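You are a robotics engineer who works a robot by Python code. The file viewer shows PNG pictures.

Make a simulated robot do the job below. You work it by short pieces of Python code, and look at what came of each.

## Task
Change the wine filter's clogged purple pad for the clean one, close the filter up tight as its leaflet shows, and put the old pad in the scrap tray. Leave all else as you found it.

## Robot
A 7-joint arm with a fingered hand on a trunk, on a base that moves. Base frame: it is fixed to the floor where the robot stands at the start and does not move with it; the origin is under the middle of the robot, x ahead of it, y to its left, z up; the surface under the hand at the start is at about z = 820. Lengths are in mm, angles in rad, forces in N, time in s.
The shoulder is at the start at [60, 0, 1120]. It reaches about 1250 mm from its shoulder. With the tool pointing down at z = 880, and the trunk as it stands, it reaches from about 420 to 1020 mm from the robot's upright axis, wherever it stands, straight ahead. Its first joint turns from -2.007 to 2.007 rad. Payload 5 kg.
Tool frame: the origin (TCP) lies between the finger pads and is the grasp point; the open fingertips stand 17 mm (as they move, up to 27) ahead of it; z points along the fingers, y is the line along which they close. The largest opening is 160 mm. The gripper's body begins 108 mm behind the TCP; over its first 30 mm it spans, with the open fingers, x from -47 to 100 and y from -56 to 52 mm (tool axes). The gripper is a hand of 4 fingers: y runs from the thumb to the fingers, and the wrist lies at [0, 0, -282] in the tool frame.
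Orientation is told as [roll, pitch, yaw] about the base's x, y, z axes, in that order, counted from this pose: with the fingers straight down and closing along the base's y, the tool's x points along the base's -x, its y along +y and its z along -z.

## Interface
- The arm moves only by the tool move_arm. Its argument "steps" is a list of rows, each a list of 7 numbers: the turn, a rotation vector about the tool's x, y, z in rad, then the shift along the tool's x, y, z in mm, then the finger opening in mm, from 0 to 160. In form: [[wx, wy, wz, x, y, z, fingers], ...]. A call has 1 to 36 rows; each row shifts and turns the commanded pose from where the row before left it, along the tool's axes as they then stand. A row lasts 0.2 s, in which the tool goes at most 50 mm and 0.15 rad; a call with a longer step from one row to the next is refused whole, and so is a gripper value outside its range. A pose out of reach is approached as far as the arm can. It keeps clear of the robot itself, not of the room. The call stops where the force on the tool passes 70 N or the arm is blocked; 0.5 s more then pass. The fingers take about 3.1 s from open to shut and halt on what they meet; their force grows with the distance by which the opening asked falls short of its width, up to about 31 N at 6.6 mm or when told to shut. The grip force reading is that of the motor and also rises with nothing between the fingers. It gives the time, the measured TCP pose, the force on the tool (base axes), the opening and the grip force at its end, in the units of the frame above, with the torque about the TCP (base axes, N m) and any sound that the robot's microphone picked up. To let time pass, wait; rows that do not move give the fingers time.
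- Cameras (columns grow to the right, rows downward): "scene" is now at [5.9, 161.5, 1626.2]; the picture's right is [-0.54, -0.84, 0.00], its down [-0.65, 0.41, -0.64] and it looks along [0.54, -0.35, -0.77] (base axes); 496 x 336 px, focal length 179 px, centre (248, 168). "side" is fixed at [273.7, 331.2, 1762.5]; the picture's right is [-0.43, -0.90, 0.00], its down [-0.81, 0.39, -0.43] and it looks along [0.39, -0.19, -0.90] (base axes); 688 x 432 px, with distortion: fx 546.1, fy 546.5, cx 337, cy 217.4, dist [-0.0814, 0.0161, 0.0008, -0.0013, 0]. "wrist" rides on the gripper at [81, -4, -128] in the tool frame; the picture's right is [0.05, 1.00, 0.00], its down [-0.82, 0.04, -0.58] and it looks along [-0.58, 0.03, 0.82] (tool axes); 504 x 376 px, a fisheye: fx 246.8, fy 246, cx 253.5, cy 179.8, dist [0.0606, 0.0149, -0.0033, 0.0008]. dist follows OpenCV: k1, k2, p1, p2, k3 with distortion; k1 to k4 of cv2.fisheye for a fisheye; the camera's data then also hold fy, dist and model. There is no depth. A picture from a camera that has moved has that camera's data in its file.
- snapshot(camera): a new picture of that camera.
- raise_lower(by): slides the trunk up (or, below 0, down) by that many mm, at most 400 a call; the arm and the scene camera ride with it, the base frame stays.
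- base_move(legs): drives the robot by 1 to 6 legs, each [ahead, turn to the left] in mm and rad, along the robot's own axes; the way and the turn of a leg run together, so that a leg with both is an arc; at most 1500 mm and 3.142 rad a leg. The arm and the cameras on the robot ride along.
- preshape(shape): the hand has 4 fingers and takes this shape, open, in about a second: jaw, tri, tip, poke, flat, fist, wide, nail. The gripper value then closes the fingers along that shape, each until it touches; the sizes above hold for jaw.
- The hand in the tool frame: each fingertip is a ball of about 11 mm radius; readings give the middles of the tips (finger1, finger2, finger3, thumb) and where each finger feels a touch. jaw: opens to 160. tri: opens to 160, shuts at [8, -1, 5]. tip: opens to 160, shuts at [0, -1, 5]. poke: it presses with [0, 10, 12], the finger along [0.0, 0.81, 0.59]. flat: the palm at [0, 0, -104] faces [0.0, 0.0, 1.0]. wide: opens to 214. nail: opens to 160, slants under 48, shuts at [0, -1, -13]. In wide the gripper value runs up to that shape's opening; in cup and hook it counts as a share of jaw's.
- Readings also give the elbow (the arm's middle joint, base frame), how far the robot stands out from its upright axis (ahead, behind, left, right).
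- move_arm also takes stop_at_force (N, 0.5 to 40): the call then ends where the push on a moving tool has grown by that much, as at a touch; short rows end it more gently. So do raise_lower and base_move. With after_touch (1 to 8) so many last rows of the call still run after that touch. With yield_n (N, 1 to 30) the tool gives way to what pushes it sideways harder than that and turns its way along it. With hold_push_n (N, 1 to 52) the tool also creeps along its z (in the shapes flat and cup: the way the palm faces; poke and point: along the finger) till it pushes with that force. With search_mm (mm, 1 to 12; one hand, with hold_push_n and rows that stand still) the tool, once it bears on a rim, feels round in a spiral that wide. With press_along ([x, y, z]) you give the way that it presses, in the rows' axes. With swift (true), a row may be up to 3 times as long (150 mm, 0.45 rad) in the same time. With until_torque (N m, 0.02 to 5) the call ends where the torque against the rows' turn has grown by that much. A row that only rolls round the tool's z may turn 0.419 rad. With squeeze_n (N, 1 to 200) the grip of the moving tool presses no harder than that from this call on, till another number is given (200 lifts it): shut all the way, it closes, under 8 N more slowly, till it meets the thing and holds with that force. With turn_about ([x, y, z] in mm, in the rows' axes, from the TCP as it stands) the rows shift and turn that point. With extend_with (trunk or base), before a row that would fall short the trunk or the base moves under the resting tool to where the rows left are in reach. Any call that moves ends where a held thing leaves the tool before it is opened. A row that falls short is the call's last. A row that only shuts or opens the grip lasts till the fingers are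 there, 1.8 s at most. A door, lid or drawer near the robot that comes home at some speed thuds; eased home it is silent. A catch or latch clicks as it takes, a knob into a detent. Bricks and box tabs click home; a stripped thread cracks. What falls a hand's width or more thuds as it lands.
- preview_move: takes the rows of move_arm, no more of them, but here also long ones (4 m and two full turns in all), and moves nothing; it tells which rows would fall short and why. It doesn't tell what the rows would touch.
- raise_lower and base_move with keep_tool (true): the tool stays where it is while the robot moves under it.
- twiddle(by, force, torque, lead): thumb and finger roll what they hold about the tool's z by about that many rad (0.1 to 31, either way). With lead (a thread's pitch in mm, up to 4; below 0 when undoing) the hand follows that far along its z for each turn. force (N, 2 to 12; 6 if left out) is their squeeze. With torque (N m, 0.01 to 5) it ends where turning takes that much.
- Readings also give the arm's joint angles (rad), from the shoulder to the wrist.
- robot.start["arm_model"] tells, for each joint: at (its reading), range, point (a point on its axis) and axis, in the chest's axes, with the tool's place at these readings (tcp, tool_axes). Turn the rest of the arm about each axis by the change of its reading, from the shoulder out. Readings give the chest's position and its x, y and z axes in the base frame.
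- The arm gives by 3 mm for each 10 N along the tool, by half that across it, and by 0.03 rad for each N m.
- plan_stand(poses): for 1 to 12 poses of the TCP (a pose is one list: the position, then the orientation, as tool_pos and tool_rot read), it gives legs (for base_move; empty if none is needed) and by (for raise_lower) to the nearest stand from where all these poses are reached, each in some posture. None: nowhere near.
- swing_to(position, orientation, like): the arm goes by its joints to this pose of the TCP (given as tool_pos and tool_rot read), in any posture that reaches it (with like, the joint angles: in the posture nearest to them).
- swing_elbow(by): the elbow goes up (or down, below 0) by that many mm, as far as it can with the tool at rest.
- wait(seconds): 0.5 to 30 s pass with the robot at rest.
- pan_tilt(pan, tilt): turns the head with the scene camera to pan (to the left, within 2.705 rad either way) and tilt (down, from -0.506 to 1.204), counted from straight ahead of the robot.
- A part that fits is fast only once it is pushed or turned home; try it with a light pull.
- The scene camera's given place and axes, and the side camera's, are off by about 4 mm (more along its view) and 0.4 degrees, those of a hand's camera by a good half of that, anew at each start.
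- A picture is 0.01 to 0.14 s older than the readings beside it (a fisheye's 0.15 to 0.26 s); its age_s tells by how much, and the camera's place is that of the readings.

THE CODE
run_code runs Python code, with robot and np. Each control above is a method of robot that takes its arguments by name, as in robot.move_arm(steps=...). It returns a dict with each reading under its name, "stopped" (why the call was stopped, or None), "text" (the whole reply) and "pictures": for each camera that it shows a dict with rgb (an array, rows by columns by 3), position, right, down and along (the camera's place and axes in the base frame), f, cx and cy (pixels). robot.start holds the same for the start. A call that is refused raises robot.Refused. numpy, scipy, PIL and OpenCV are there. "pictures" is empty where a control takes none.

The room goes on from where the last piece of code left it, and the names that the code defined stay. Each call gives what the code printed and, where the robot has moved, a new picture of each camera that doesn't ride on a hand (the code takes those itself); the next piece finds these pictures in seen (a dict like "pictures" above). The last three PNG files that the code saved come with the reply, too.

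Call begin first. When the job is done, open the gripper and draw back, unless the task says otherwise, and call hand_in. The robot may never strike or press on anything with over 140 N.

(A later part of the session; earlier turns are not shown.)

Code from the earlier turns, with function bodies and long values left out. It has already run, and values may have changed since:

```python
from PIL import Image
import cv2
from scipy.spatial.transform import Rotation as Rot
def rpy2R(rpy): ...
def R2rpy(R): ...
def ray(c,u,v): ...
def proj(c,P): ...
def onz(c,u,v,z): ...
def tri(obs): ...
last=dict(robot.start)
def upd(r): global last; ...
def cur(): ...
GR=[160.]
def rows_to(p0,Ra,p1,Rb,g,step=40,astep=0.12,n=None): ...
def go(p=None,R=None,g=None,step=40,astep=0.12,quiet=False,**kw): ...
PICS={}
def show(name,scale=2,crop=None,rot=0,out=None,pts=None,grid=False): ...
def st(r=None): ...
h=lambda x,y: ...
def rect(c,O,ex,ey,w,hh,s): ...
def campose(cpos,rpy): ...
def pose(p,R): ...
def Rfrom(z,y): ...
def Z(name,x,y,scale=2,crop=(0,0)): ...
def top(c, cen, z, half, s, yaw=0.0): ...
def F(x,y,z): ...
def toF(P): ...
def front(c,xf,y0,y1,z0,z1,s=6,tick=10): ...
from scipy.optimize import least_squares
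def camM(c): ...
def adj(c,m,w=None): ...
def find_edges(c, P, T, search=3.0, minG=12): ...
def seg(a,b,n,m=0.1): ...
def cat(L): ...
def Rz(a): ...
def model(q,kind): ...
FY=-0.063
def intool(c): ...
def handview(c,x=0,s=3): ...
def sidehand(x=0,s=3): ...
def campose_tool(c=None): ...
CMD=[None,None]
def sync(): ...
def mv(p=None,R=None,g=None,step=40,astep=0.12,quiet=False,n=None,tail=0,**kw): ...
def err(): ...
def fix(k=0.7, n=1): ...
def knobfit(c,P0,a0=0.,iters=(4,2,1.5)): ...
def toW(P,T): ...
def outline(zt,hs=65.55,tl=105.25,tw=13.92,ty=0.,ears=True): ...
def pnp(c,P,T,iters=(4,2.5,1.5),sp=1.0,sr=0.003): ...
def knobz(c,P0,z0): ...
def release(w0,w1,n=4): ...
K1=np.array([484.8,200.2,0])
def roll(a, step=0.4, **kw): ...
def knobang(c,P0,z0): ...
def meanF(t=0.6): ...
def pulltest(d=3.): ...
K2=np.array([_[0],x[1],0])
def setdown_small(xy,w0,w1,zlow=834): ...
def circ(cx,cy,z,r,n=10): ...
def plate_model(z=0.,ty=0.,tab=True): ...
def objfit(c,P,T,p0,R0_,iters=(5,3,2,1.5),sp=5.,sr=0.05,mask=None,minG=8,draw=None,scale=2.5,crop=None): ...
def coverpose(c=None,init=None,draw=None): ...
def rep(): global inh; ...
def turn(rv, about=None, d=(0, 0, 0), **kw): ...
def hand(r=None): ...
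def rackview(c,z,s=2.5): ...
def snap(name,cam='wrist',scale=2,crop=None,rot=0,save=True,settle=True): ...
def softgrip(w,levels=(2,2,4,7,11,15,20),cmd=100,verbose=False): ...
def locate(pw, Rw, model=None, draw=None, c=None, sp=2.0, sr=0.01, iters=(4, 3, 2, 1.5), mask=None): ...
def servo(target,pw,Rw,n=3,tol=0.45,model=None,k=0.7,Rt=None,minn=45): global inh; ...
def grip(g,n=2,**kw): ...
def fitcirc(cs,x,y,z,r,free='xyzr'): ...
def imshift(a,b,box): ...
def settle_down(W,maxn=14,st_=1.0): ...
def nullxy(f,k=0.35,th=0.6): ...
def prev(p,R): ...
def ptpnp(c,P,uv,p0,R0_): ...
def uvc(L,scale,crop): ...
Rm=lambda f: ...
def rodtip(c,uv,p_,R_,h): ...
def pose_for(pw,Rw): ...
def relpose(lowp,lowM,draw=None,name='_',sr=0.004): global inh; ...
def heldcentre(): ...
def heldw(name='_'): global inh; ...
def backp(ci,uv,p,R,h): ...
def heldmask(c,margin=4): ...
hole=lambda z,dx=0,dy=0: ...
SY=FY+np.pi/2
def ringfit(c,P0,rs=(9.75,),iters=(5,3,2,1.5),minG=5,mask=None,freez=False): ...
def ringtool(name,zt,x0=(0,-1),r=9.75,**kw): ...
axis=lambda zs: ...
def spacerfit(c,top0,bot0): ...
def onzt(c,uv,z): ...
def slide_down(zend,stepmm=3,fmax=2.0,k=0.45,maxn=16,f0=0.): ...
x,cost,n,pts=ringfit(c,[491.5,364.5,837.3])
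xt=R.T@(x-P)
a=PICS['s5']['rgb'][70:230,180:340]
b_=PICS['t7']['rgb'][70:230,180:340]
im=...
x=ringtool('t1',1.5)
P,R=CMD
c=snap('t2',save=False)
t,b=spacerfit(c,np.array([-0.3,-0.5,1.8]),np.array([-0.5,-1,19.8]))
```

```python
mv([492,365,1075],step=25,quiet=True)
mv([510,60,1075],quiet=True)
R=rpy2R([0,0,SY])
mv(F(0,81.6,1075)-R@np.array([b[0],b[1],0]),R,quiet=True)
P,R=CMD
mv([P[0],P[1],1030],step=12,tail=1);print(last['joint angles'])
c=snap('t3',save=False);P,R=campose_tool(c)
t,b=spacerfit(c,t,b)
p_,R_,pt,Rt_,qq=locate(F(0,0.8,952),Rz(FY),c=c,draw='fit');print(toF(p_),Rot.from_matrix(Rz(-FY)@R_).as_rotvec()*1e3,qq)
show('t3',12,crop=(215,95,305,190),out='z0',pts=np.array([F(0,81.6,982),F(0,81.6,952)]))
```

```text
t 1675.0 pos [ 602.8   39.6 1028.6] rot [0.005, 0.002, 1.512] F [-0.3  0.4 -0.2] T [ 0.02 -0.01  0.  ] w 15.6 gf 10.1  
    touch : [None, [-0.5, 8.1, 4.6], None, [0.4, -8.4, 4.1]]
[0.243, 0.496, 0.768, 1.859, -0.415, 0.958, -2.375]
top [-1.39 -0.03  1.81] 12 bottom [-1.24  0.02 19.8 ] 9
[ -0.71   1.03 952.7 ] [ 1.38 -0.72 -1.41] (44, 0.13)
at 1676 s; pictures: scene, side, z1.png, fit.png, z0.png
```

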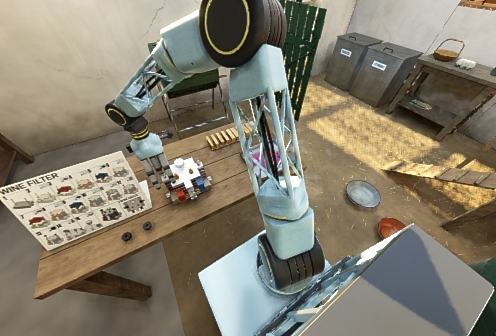

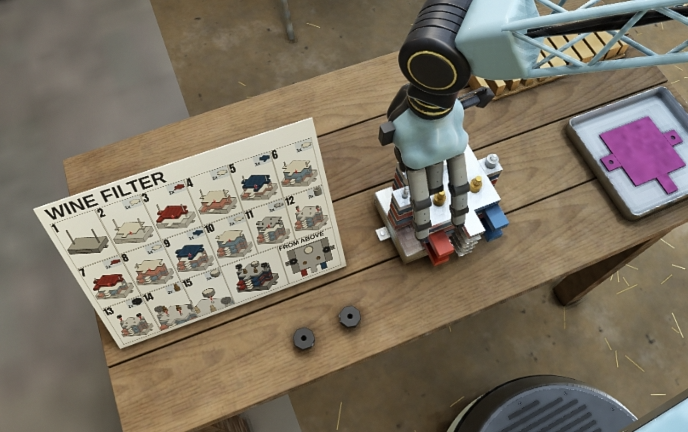

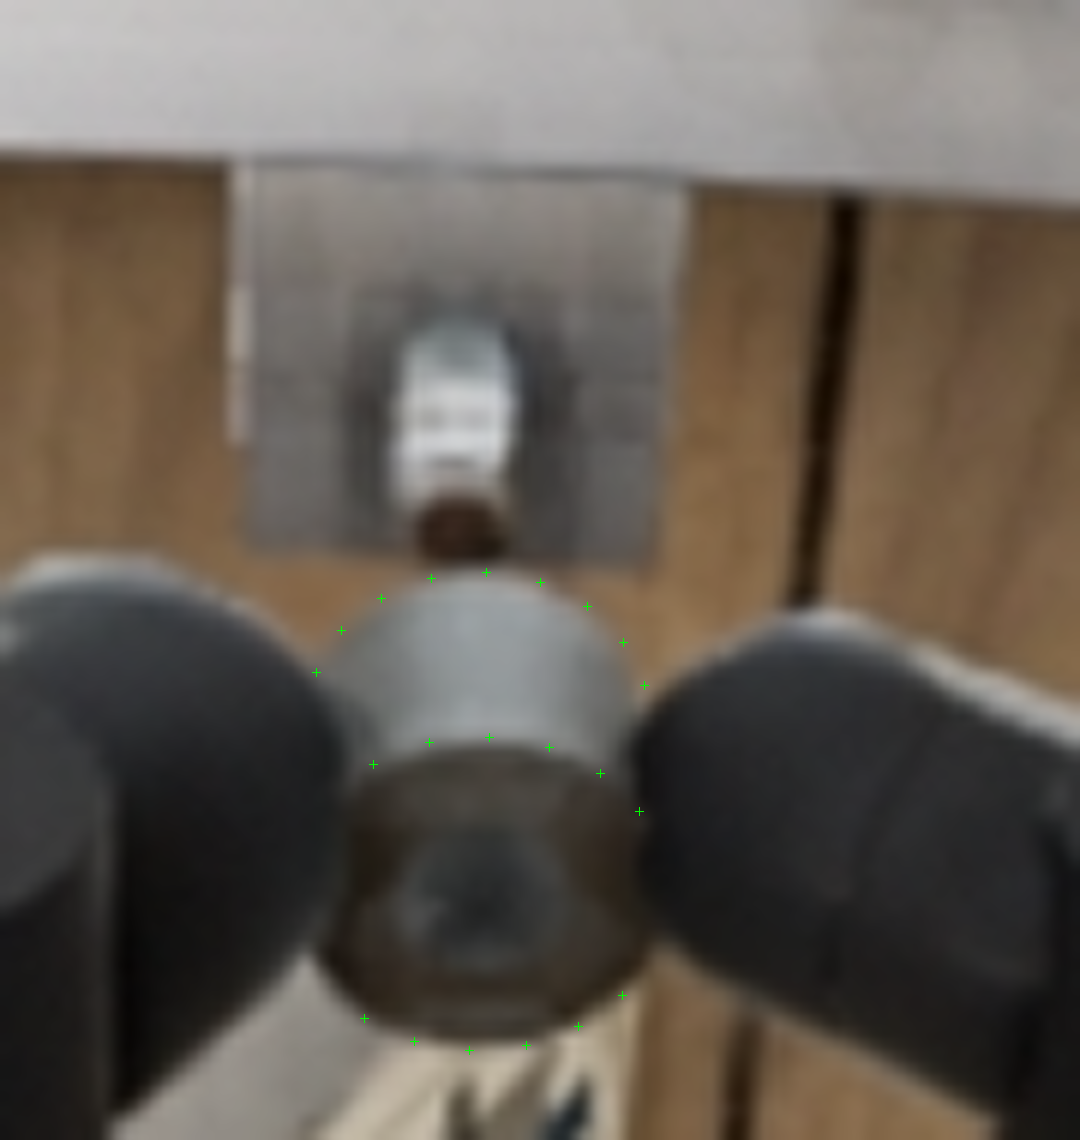

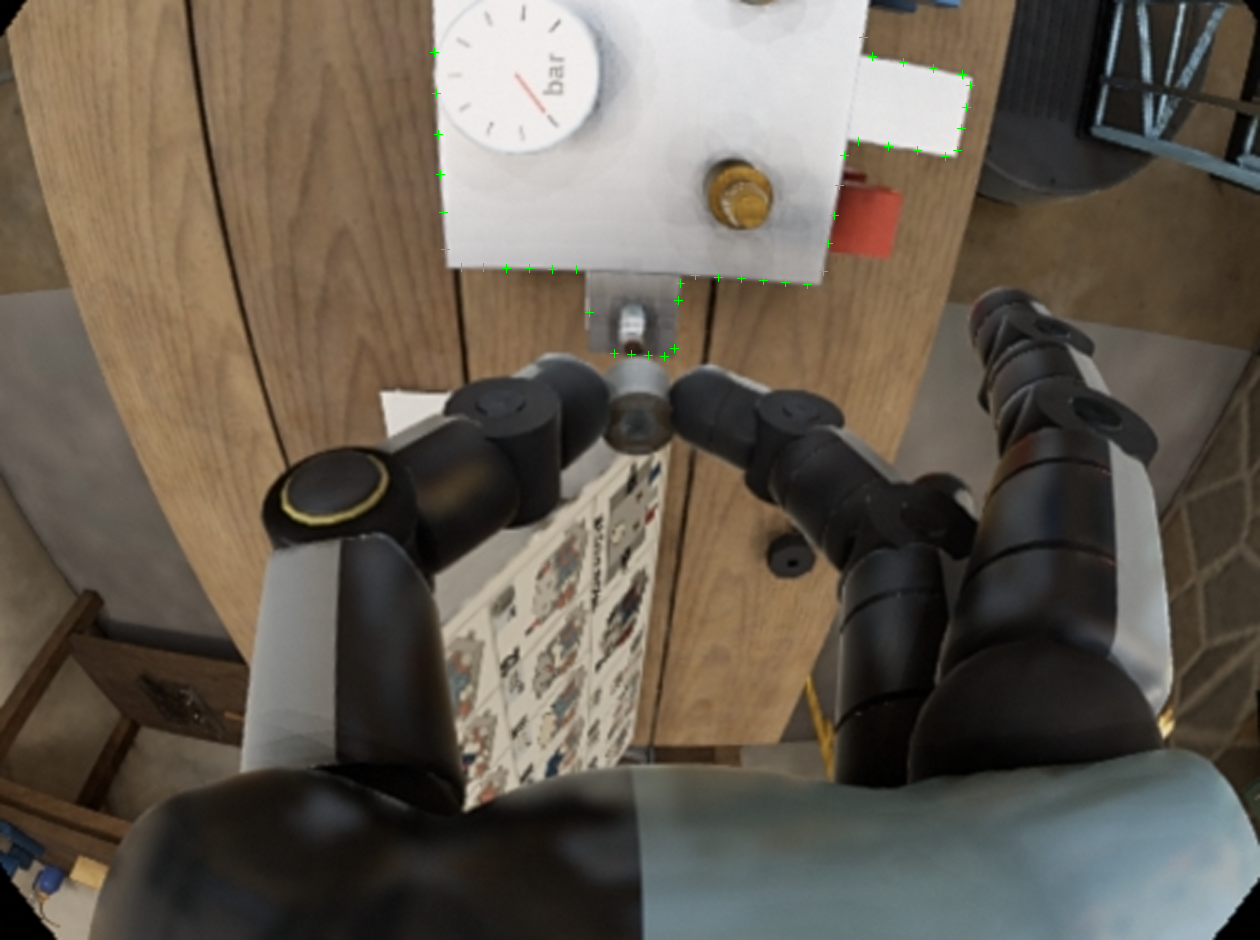

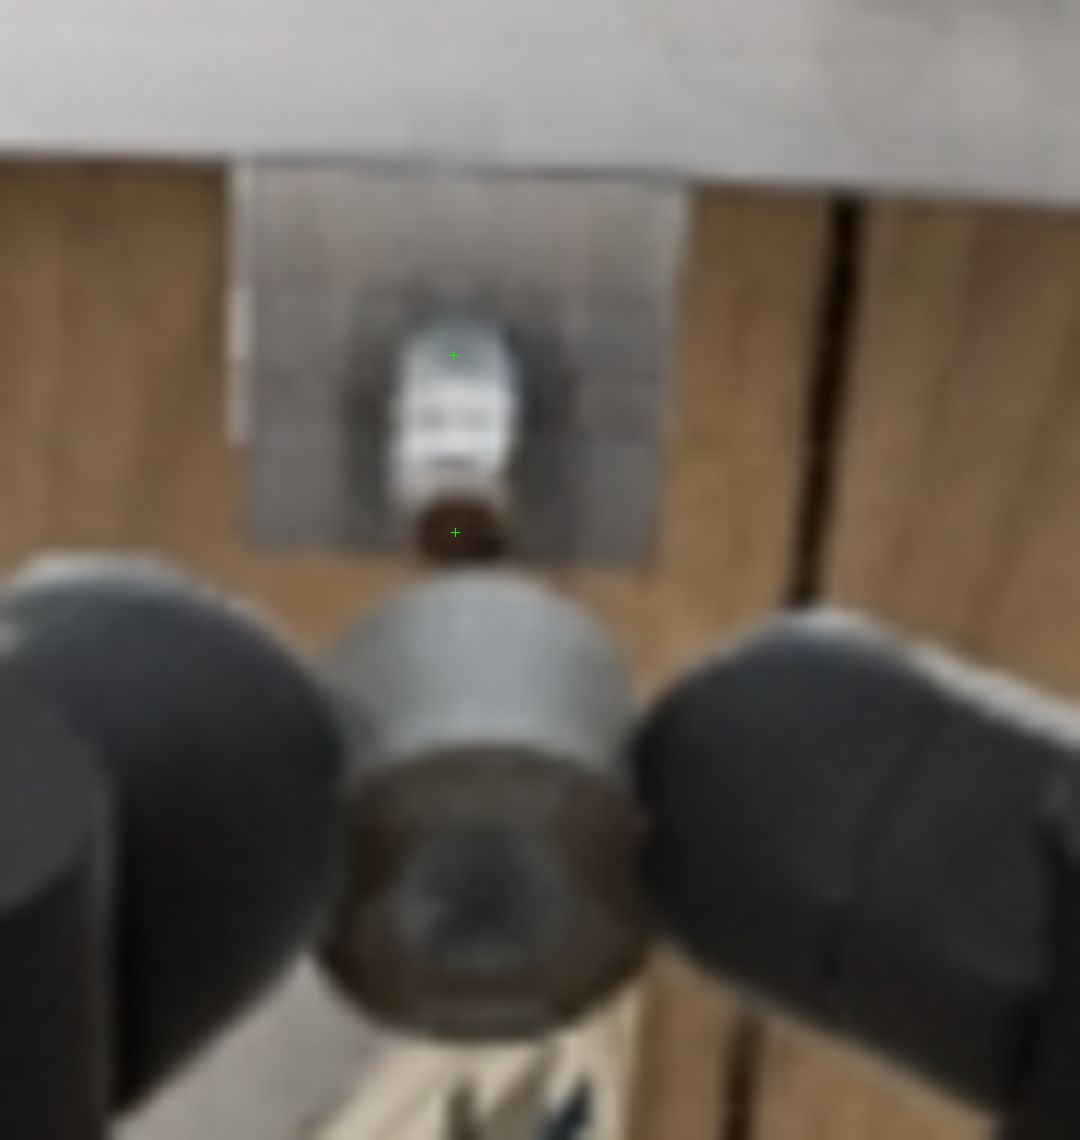

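```python
tipw=onzt(c,uvc([(458,533)],12,(215,95))[0],982.7);bw=P+R@b
print('tip',toF(tipw),'bottom',toF(bw))
d=toF(tipw)-toF(bw)
turn([0,0,0],d=(d[0],d[1],-24),step=6)
c=snap('t4',save=False);P,R=campose_tool(c);print('bottom world',toF(P+R@b))
slide_down(994,2,fmax=1.5)
c=snap('t5',save=False);t2,b2=spacerfit(c,t,b)
```

```text
tip [ -0.23  81.35 982.7 ] bottom [  -1.11   80.39 1009.46]
bottom world [  0.47  81.52 985.17]
   [-0.25  0.04 -0.6 ] [603.0, 41.3, 1004.0] T [-0.01, -0.01, 0.03] w 15.6
   [-0.33  0.21 -0.05] [601.7, 38.5, 1003.2] T [-0.01, 0.01, 0.02] w 15.6
   [-0.24 -0.05 -0.3 ] [603.1, 39.9, 999.9] T [-0.04, 0.01, 0.01] w 15.6
   [ 0.06 -0.13 -0.08] [602.5, 39.8, 998.8] T [0.01, 0.0, 0.0] w 15.6
   [-0.3  -0.09 -0.28] [602.2, 40.7, 997.3] T [0.0, 0.0, -0.04] w 15.6
   [-0.15  0.1  -0.47] [601.6, 41.2, 995.9] T [0.0, -0.04, 0.03] w 15.6
   [-0.09 -0.33 -0.17] [604.3, 40.7, 992.3] T [0.0, 0.01, 0.02] w 15.6
top [-1.67  0.58  1.81] 11 bottom [-1.1  -0.26 19.8 ] 9
at 1686 s; pictures: scene, side, z1.png
```

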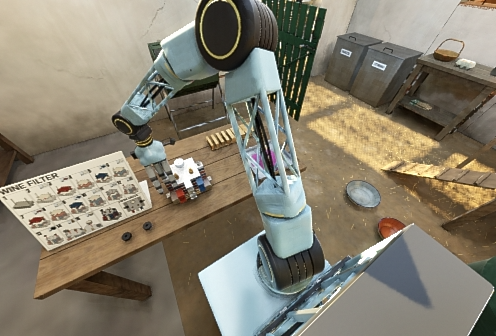

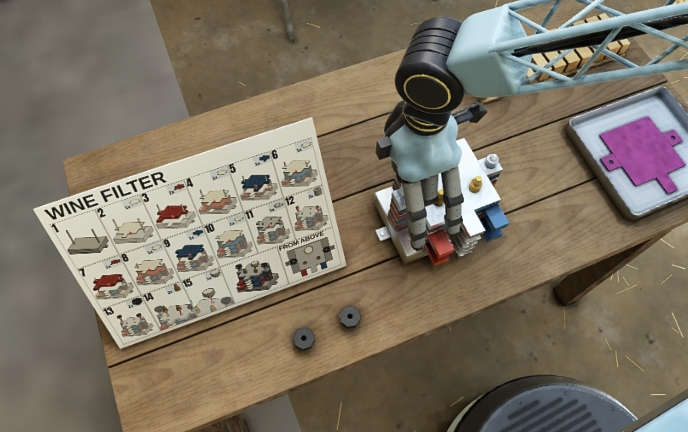

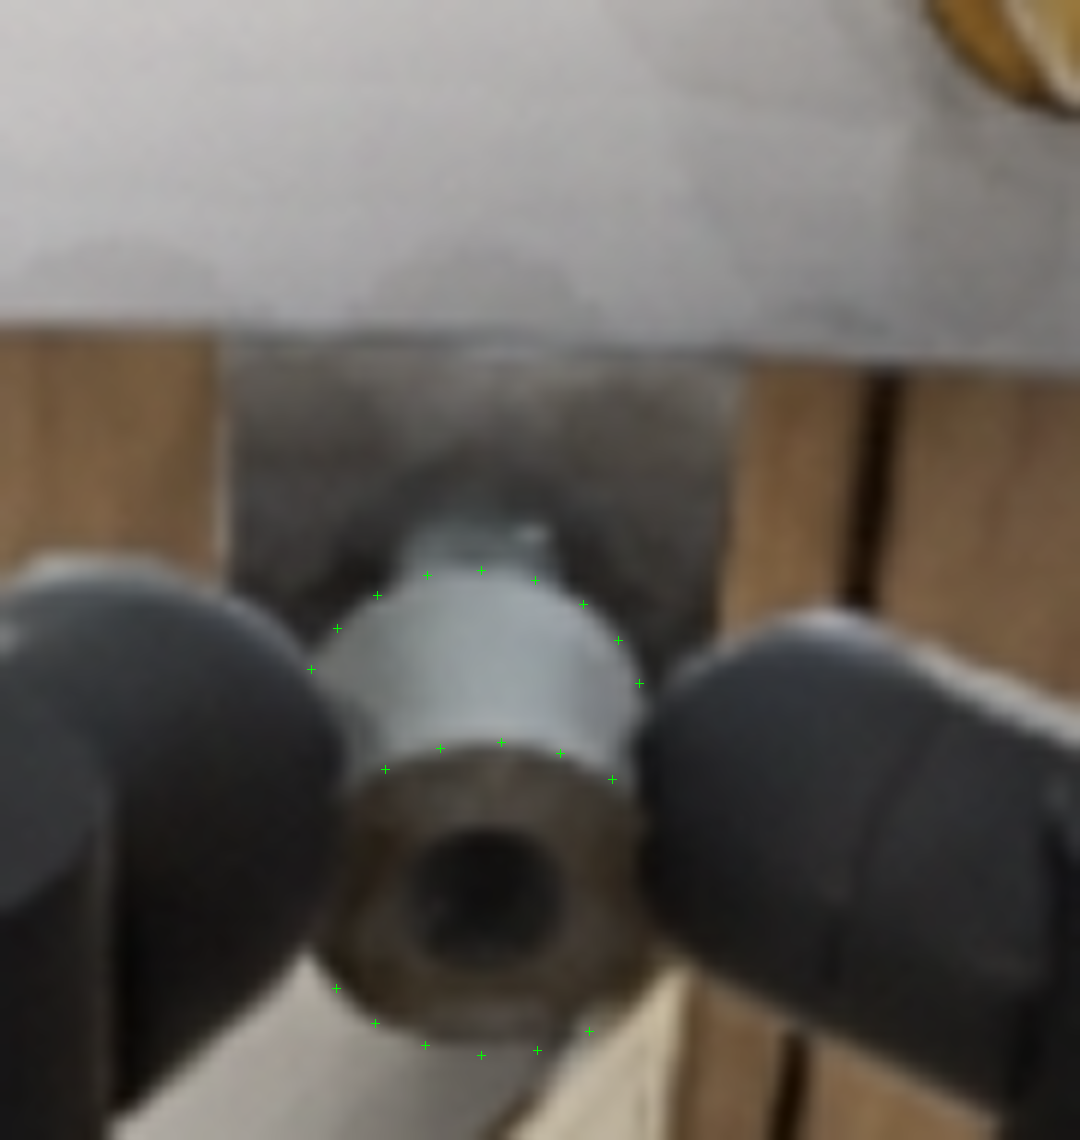

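```python
ok=slide_down(977,4)
if ok: slide_down(969,1.0,fmax=1.2)
release(17,38);hand()
c=snap('t9',save=False)
a=PICS['s1']['rgb'][70:230,180:340];b_=c['rgb'][70:230,180:340]
im=np.concatenate([cv2.resize(np.ascontiguousarray(x[25:125,40:110]),None,fx=10,fy=10,interpolation=cv2.INTER_CUBIC) for x in (a,b_)],1)
Image.fromarray(im).save('cmp.png')
for k in ('s1','t9'):
    c=PICS[k];P,R=campose_tool(c);print(k,toF(P),np.round(R2rpy(R),4),toF(np.array(c['position'])))
P,R=CMD
mv(P+[0,0,35],step=5,quiet=True,tail=1,stop_at_force=3)
mv([P[0],P[1],1075],step=20,quiet=True)
mv([510,60,1075],quiet=True)
print([ (k,np.round(toF(campose_tool(PICS[k])[0]),1)) for k in ('c0','c1','c2','c3','c4','c5','c6','c7','k')])
print('K1' in globals() and K1,'K2' in globals() and K2)
```

```text
[ 0.22 -0.6  -0.81] [604.3, 40.7, 992.3] T [-0.01, -0.03, 0.01] w 15.6
   [-0.03  0.   -0.48] [603.4, 39.7, 988.6] T [-0.02, -0.02, -0.02] w 15.6
   [ 0.37  0.02 -0.11] [603.5, 39.7, 985.3] T [0.02, 0.02, 0.01] w 15.6
   [ 0.3  -0.32 -0.31] [602.7, 39.5, 980.3] T [0.0, 0.03, 0.02] w 15.9
   [ 0.18  0.06 -0.38] [602.9, 39.1, 977.5] T [0.02, 0.01, 0.01] w 15.9
   [ 0.77  0.15 -0.21] [601.1, 39.1, 977.1] T [0.01, 0.03, 0.01] w 16.0
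   [ 1.19 -0.35 -0.05] [601.1, 39.1, 977.1] T [0.0, 0.02, -0.02] w 16.0
   [ 0.29  0.02 -0.5 ] [603.2, 39.1, 975.5] T [-0.01, -0.02, 0.03] w 16.0
   [-0.44  0.28 -0.14] [603.3, 38.2, 974.1] T [0.01, -0.01, 0.01] w 16.5
   [ 0.08 -0.37  2.37] [603.4, 38.2, 973.5] T [0.0, 0.02, -0.01] w 16.4
  bears
1699.9 z 973.8 w 36.7 gf 0.0 F [0.4, 0.0, -0.2] T [0.0, -0.03, 0.0] tips [[121.9, -12.8], [30.3, 7.4], [123.9, -15.1], [-30.8, 3.6]] touch []
s1 [ -0.8   81.98 971.46] [0.  0.  1.5] [   4.74   -0.41 1098.38]
t9 [  0.09  80.34 973.29] [ 0.   -0.    1.51] [   5.97   -2.23 1100.08]
[('c0', array([-117.7,   -1.2, 1048.4])), ('c1', array([ -35.8,   -2.5, 1049.6])), ('c2', array([ -40.2,   -1.3, 1050.5])), ('c3', array([ -26.3,  -21.1, 1050.8])), ('c4', array([ -36.6,   -4. , 1060.3])), ('c5', array([ -27.8,   18.8, 1047.6])), ('c6', array([ -27.2,    0.1, 1049. ])), ('c7', array([ -37.1,   -2.9, 1050. ])), ('k', array([ -18.7,    0.8, 1070.4]))]
[484.8 200.2   0. ] [484.74 284.8    0.  ]
at 1705 s; pictures: scene, side, cmp.png
```

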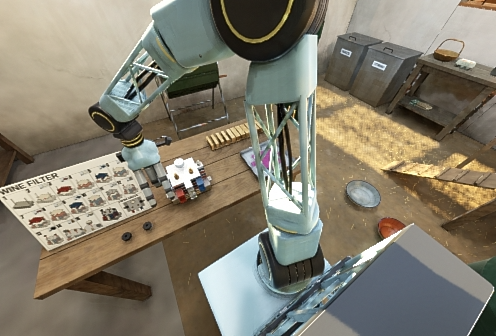

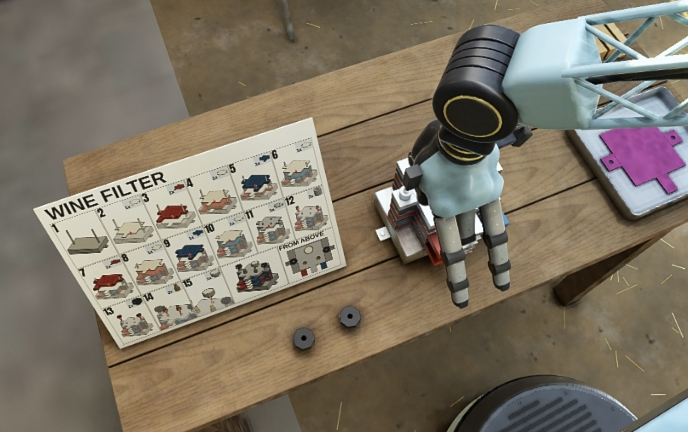

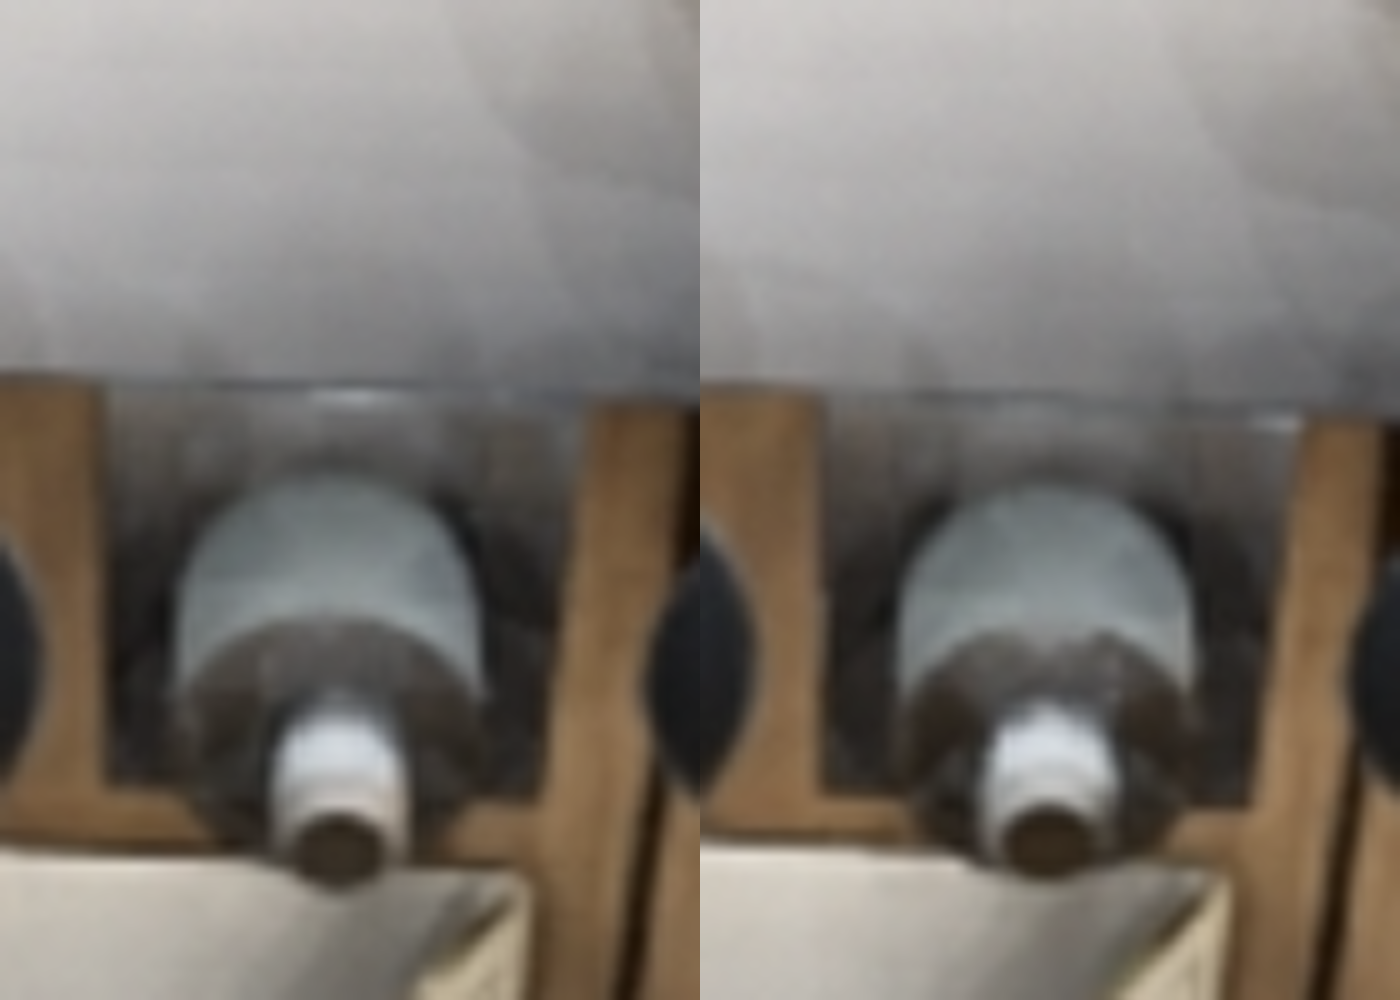

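```python
print(robot.start['arm_model'] if False else [j['range'] for j in robot.start['arm_model']['joints']] if 'joints' in robot.start['arm_model'] else robot.start['arm_model'])
grip(52,2)
mv([484.8,200.2,1075],[0,0,SY],quiet=True)
mv([484.8,200.2,875],step=25,tail=1)
def knoblook(name,P0,crop=(190,80,320,210),scale=8):
    c=snap(name,save=False);best=None
    for a0 in np.arange(0,0.78,0.13):
        x,cost,n=knobfit(c,np.array(P0,float),a0)
        if n>16 and (best is None or cost/n<best[1]/best[2]): best=(x,cost,n)
    x=best[0];P,R=campose_tool(c)
    pts=np.array([[x[0]+18.8*np.cos(x[3]+k*np.pi/4),x[1]+18.8*np.sin(x[3]+k*np.pi/4),x[2]] for k in range(8)]+[x[:3]])
    show(name,scale,crop,pts=pts)
    yaw=R2rpy(R)[2];rel=(x[3]+np.pi/8-yaw+np.pi/8)%(np.pi/4)-np.pi/8
    print('knob',x,round(best[1],2),best[2],'in tool',R.T@(x[:3]-P),'flat turn needed',round(rel,3))
    return x,R.T@(x[:3]-P),rel
x,xt,rel=knoblook('k0',[484.8,200.2,843.5])
```

```text
{'at': [0.25918, 0.50213, 0.27122, 1.72334, -0.16109, 0.93777, -1.49505], 'range': [[-1.95477, 1.95477], [-0.31416, 2.70526], [-2.56563, 2.56563], [0.03491, 2.56563], [-2.86234, 2.86234], [-2.00713, 2.00713], [-3.00197, 3.00197]], 'point': [[59.9, 0.0, -99.9], [59.9, 0.0, 0.1], [129.6, -18.5, 131.4], [330.3, -59.8, 417.7], [474.6, -55.8, 364.8], [726.5, -36.7, 179.5], [726.5, -36.7, 109.5]], 'axis': [[0.0001, 0.0, -1.0], [0.2563, 0.9666, 0.0001], [0.4651, -0.1234, 0.8766], [0.0198, 0.9914, 0.129], [0.804, 0.0609, -0.5915], [-0.0757, 0.9971, -0.0003], [0.0001, -0.0003, -1.0]], 'slides': [False, False, False, False, False, False, False], 'tcp': [726.5, -36.8, -102.2], 'tool_axes': [[-1.0, -0.0001, -0.0001], [-0.0001, 1.0, -0.0003], [0.0001, -0.0003, -1.0]]}
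t 1708.8 pos [483.5 199.4 874.2] rot [0.001, -0.002, 1.503] F [-0.3  0.1 -0.1] T [-0.01 -0.04  0.02] w 50.5 gf 0.0  
knob [483.52 200.82 841.15   0.89] 1.04 32 in tool [-0.12 -2.35 34.13] flat turn needed -0.222
at 1709 s; pictures: scene, side, k0.png
```

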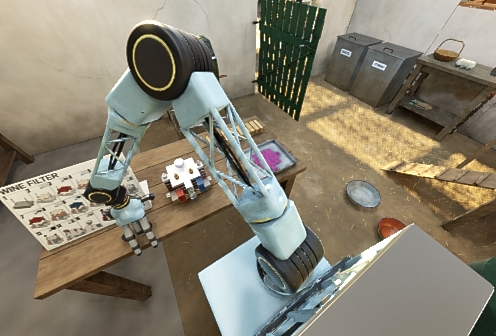

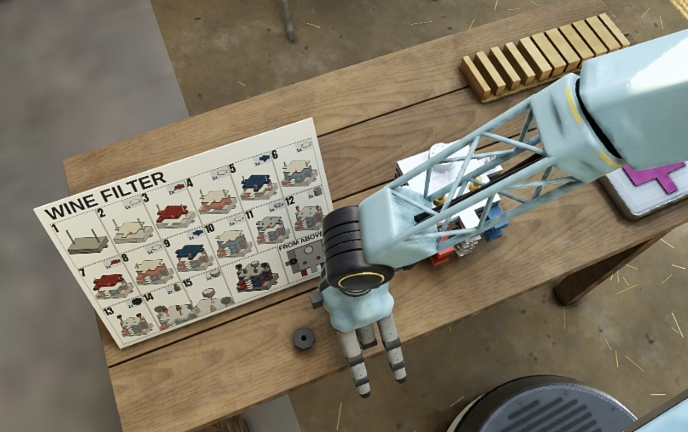

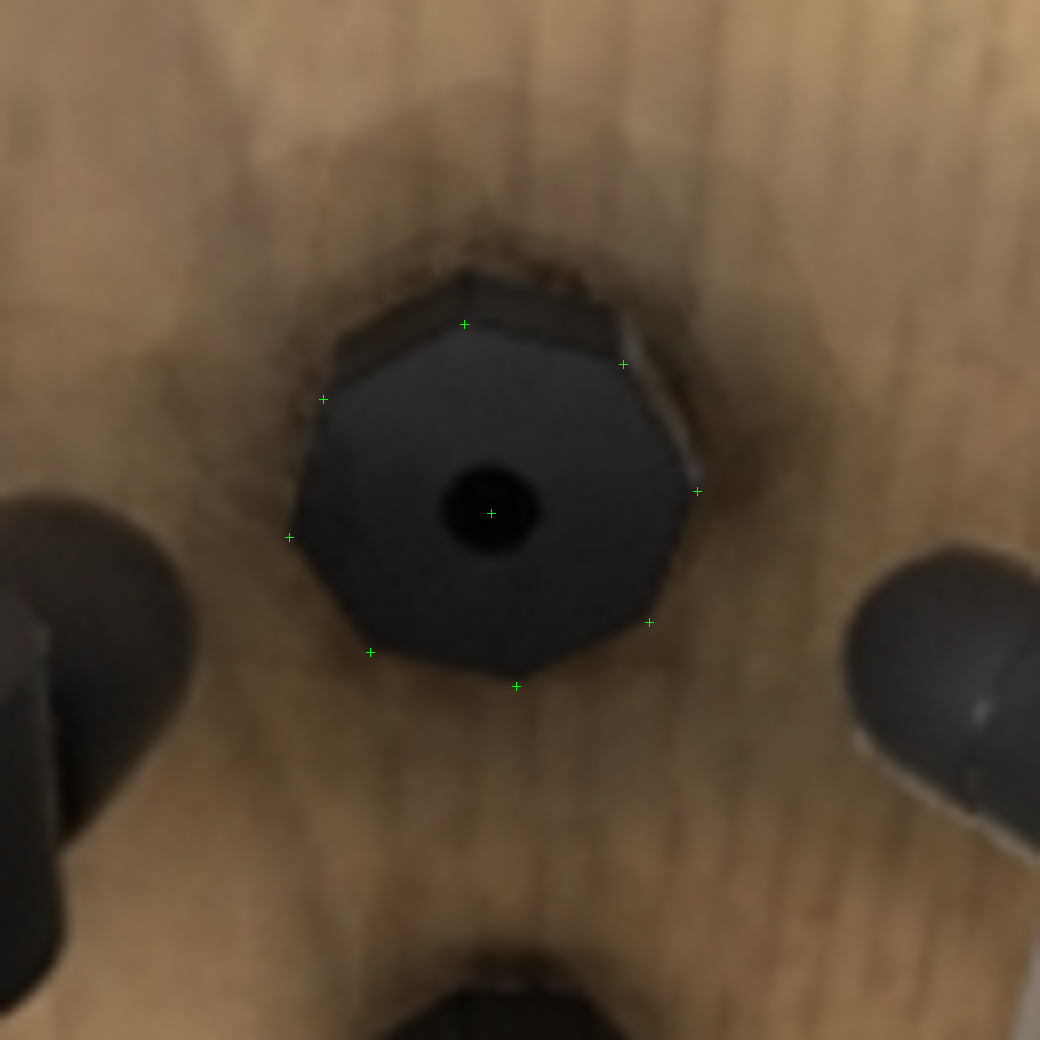

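```python
def knobtool(name,zt,x0=(0,-0.7),a0=np.pi/8,freez=False,iters=(4,2,1.5)):
    c=snap(name,save=False);ci=intool(c)
    x=np.array([x0[0],x0[1],zt,a0],float)
    def mod(x):
        L=[]
        for k in range(8):
            a=x[3]+k*np.pi/4;b=a+np.pi/4
            L.append(seg((x[0]+18.8*np.cos(a),x[1]+18.8*np.sin(a),x[2]),(x[0]+18.8*np.cos(b),x[1]+18.8*np.sin(b),x[2]),4,0.2))
        return cat(L)
    for sr in iters:
        me,nr,ok=find_edges(ci,*mod(x),search=sr,minG=2.5)
        if GR[0]<36: ok&=np.abs(mod(x)[0][:,1]-x[1])<16.0
        s=least_squares(lambda y:np.r_[((proj(ci,mod(y)[0])-me)*nr).sum(1)[ok],(y[2]-zt)*(0.01 if freez else 10)],x,loss='cauchy',f_scale=0.4);x=s.x
    PICS['_d']=ci;show('_d',8,crop=(190,110,320,230),pts=np.r_[mod(x)[0][ok],[x[:3]]],out=name)
    print('knob in tool',x[:3],'angle',round(x[3]-np.pi/8,3),round(s.cost,2),int(ok.sum()))
    return x
P,R=CMD
mv(P+R@np.array([0.9,-1.6,28]),Rz(rel)@R,step=6,quiet=True,tail=1)
P,R=CMD
r=mv(P+[0,0,-11],step=1,stop_at_force=2.5);print(meanF())
x=knobtool('k1',-4.7);x_=knobtool('k1f',-4.7,freez=True)
```

```text
t 1713.2 pos [485.9 199.4 839.2] rot [0.003, 0.002, 1.284] F [-0.2  0.2  1.3] T [-0.03 -0.05  0.01] w 51.1 gf 0.1 STOP stopped in row 10: the force on the tool changed by as much as was asked; the commanded pose now lies on the row's line, as far along as the tool got
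    touch : [None, None, None, [-0.6, -44.5, 19.2]]
    stopped in row 10 : the force on the tool changed by as much as was asked; the commanded pose now lies on the row's line, as far along as the tool got
[-0.25 -0.12  0.4 ]
knob in tool [ 2.37  0.17 -4.69] angle -0.011 0.92 28
knob in tool [-1.53  0.66  0.41] angle 0.005 1.9 32
at 1715 s; pictures: scene, side, k1.png, k1f.png
```

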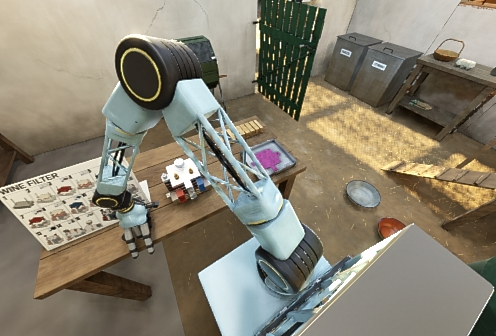

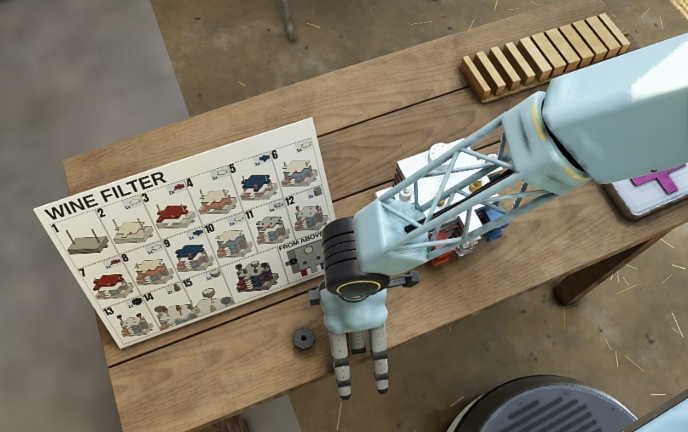

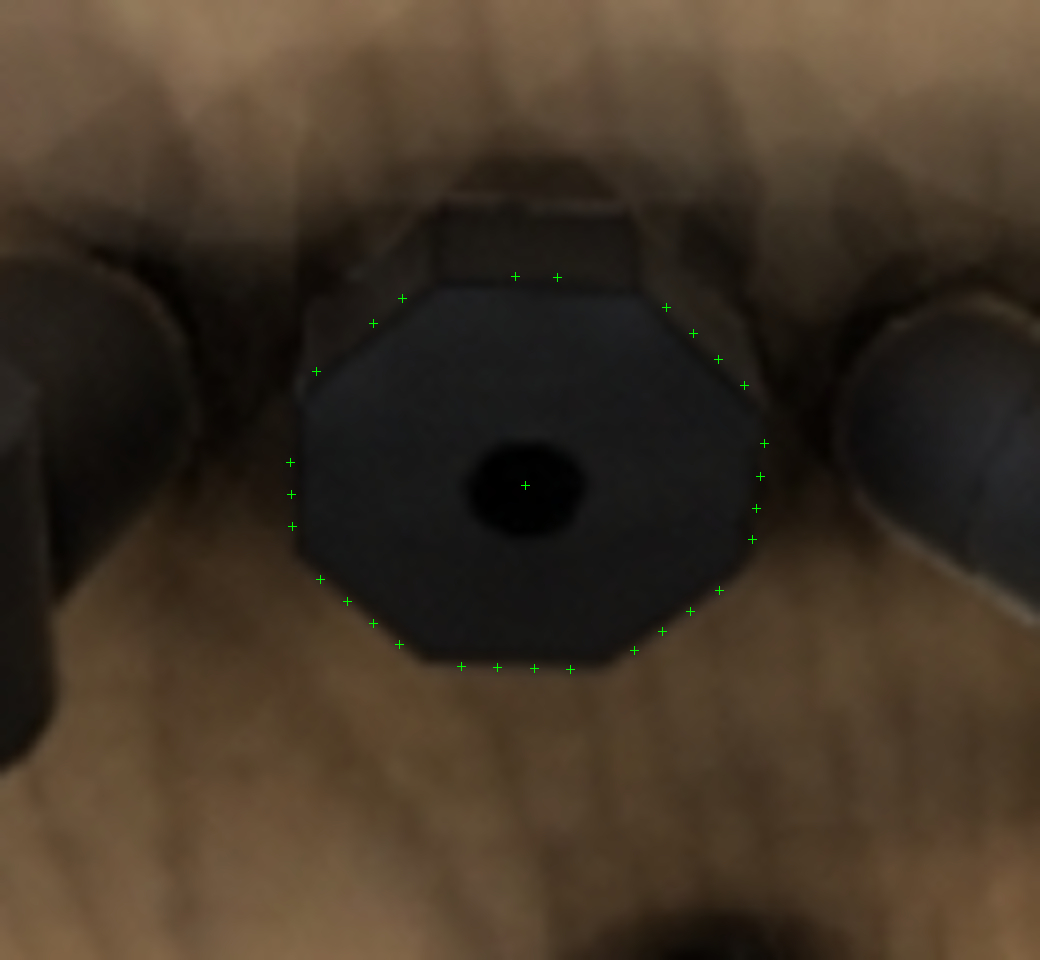

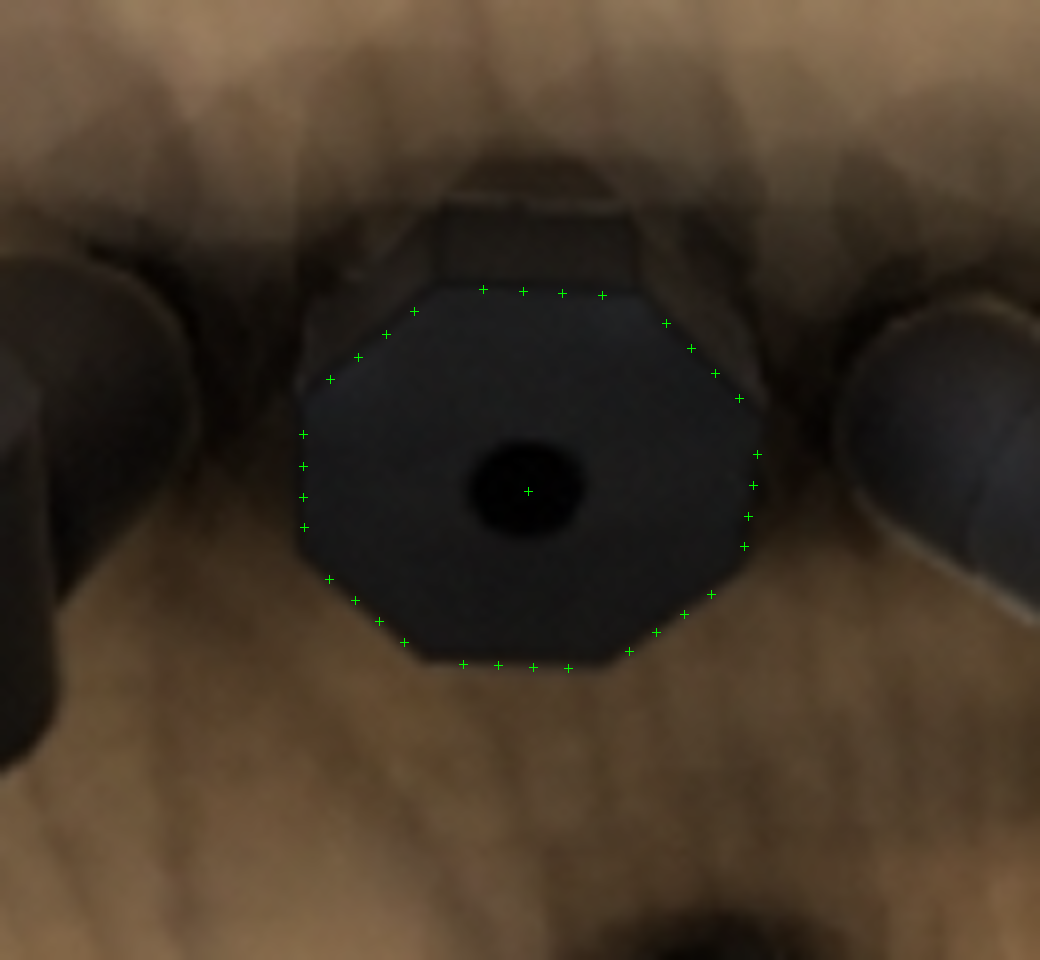

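```python
P,R=CMD
mv(P+R@np.array([0.9,0.8,-0.8]),quiet=True,tail=1)
grip(43,2)
for sq in (2,2,4,7,10):
    r=grip(26,3,squeeze_n=sq)
hand()
P,R=CMD
mv(P+[0,0,25],step=5,quiet=True,tail=1);hand()
x=knobtool('k2',-2.5);KH=x.copy()
```

```text
1722.4 z 839.6 w 31.2 gf 9.8 F [0.0, -0.2, -0.5] T [-0.03, 0.0, 0.01] tips [[96.2, 4.5], [26.0, 5.3], [94.7, 3.6], [-27.0, 3.8]] touch [None, [17.7, 6.0], None, [-17.3, 4.0]]
1723.8 z 864.4 w 31.2 gf 9.6 F [0.0, -0.2, -0.2] T [-0.01, -0.06, -0.04] tips [[96.0, 4.6], [26.0, 5.3], [93.5, 4.9], [-27.0, 3.8]] touch [None, [18.0, 5.5], None, [-16.4, 4.2]]
knob in tool [-0.09  0.64 -2.5 ] angle -0.011 0.21 23
at 1724 s; pictures: scene, side, k2.png
```

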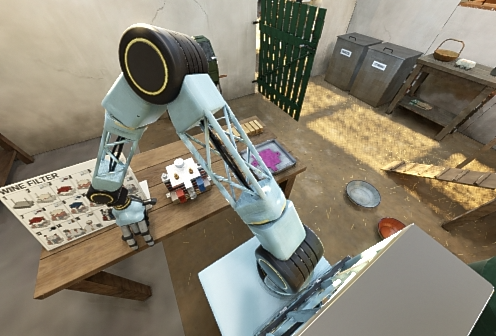

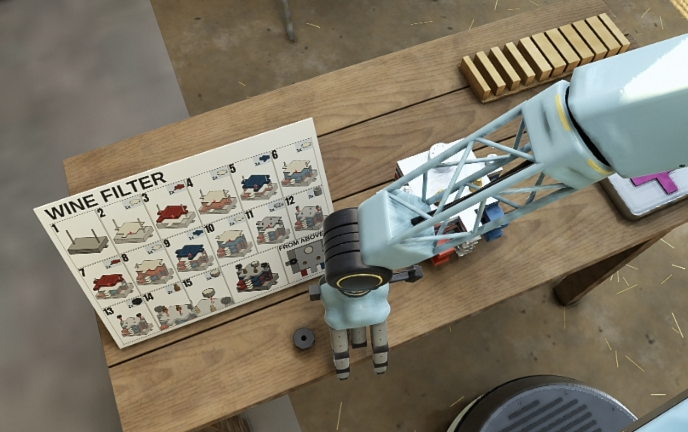

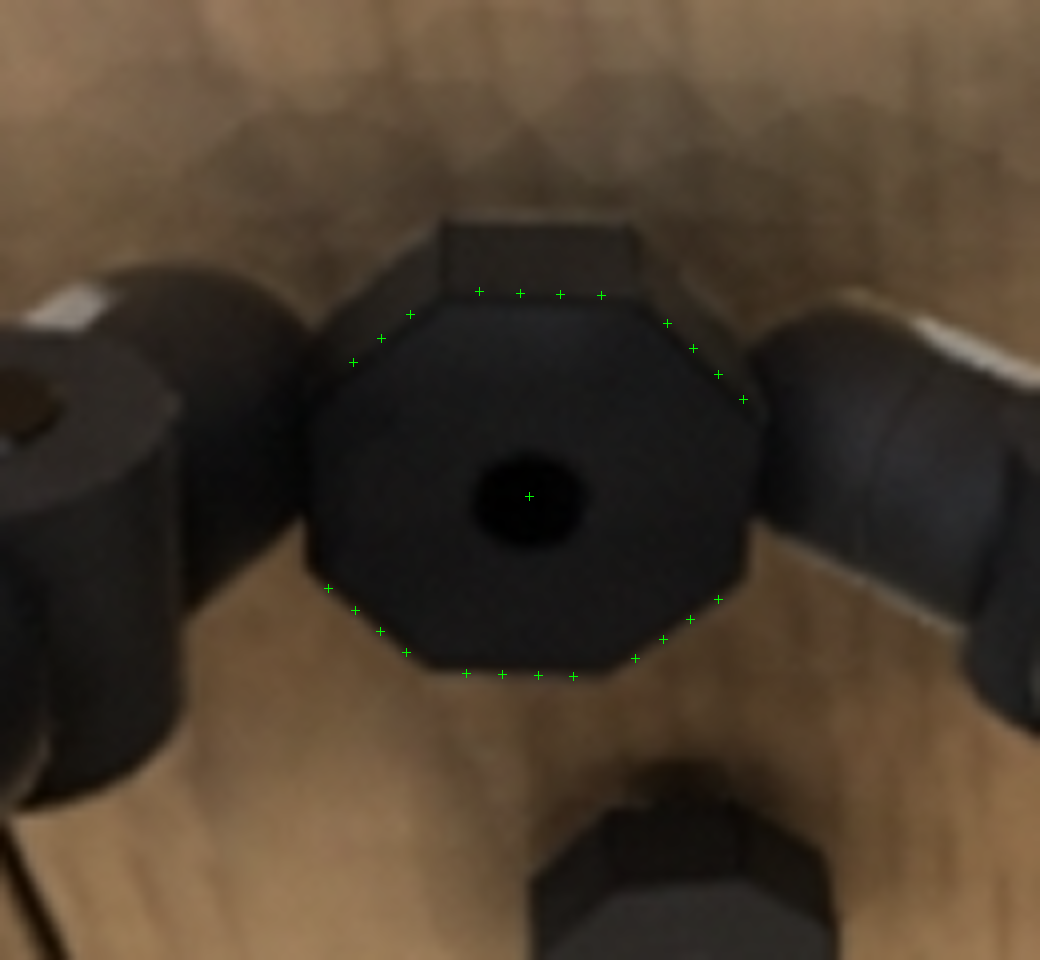

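```python
KH=np.array([-0.9,0.64,-1.3])
mv([485,200,1075],step=25,quiet=True)
mv([510,60,1075],[0,0,SY-0.6],quiet=True)
R=rpy2R([0,0,FY-1.18])
mv(F(0,-82,1075)-R@np.array([KH[0],KH[1],0]),R,quiet=True)
P,R=CMD
mv([P[0],P[1],1052],step=12,tail=1);print(last['joint angles'])
c=snap('k3',save=False);P,R=campose_tool(c)
p_,R_,pt,Rt_,qq=locate(F(0,0.8,952.5),Rz(FY),c=c,draw='fit');print(toF(p_),Rot.from_matrix(Rz(-FY)@R_).as_rotvec()*1e3,qq)
show('k3',12,crop=(215,85,305,180),out='z0',pts=np.array([F(0,-81.6,982.5),F(0,-81.6,970.5)]))
print('knob bottom',toF(P+R@(KH+[0,0,24])))
```

```text
t 1732.8 pos [ 590.3 -124.8 1051.2] rot [-0.002, 0.002, -1.243] F [-0.1  0.4 -1.1] T [-0.01  0.    0.  ] w 31.2 gf 9.5  
    touch : [None, [0.2, 17.7, 5.6], None, [-0.2, -16.8, 4.3]]
[0.122, 0.293, 0.246, 1.96, -0.089, 0.901, -0.166]
[  0.76   0.01 954.41] [-4.16 -3.45  0.47] (36, 0.1)
knob bottom [  -0.27  -84.82 1029.79]
at 1733 s; pictures: scene, side, fit.png, z0.png
```

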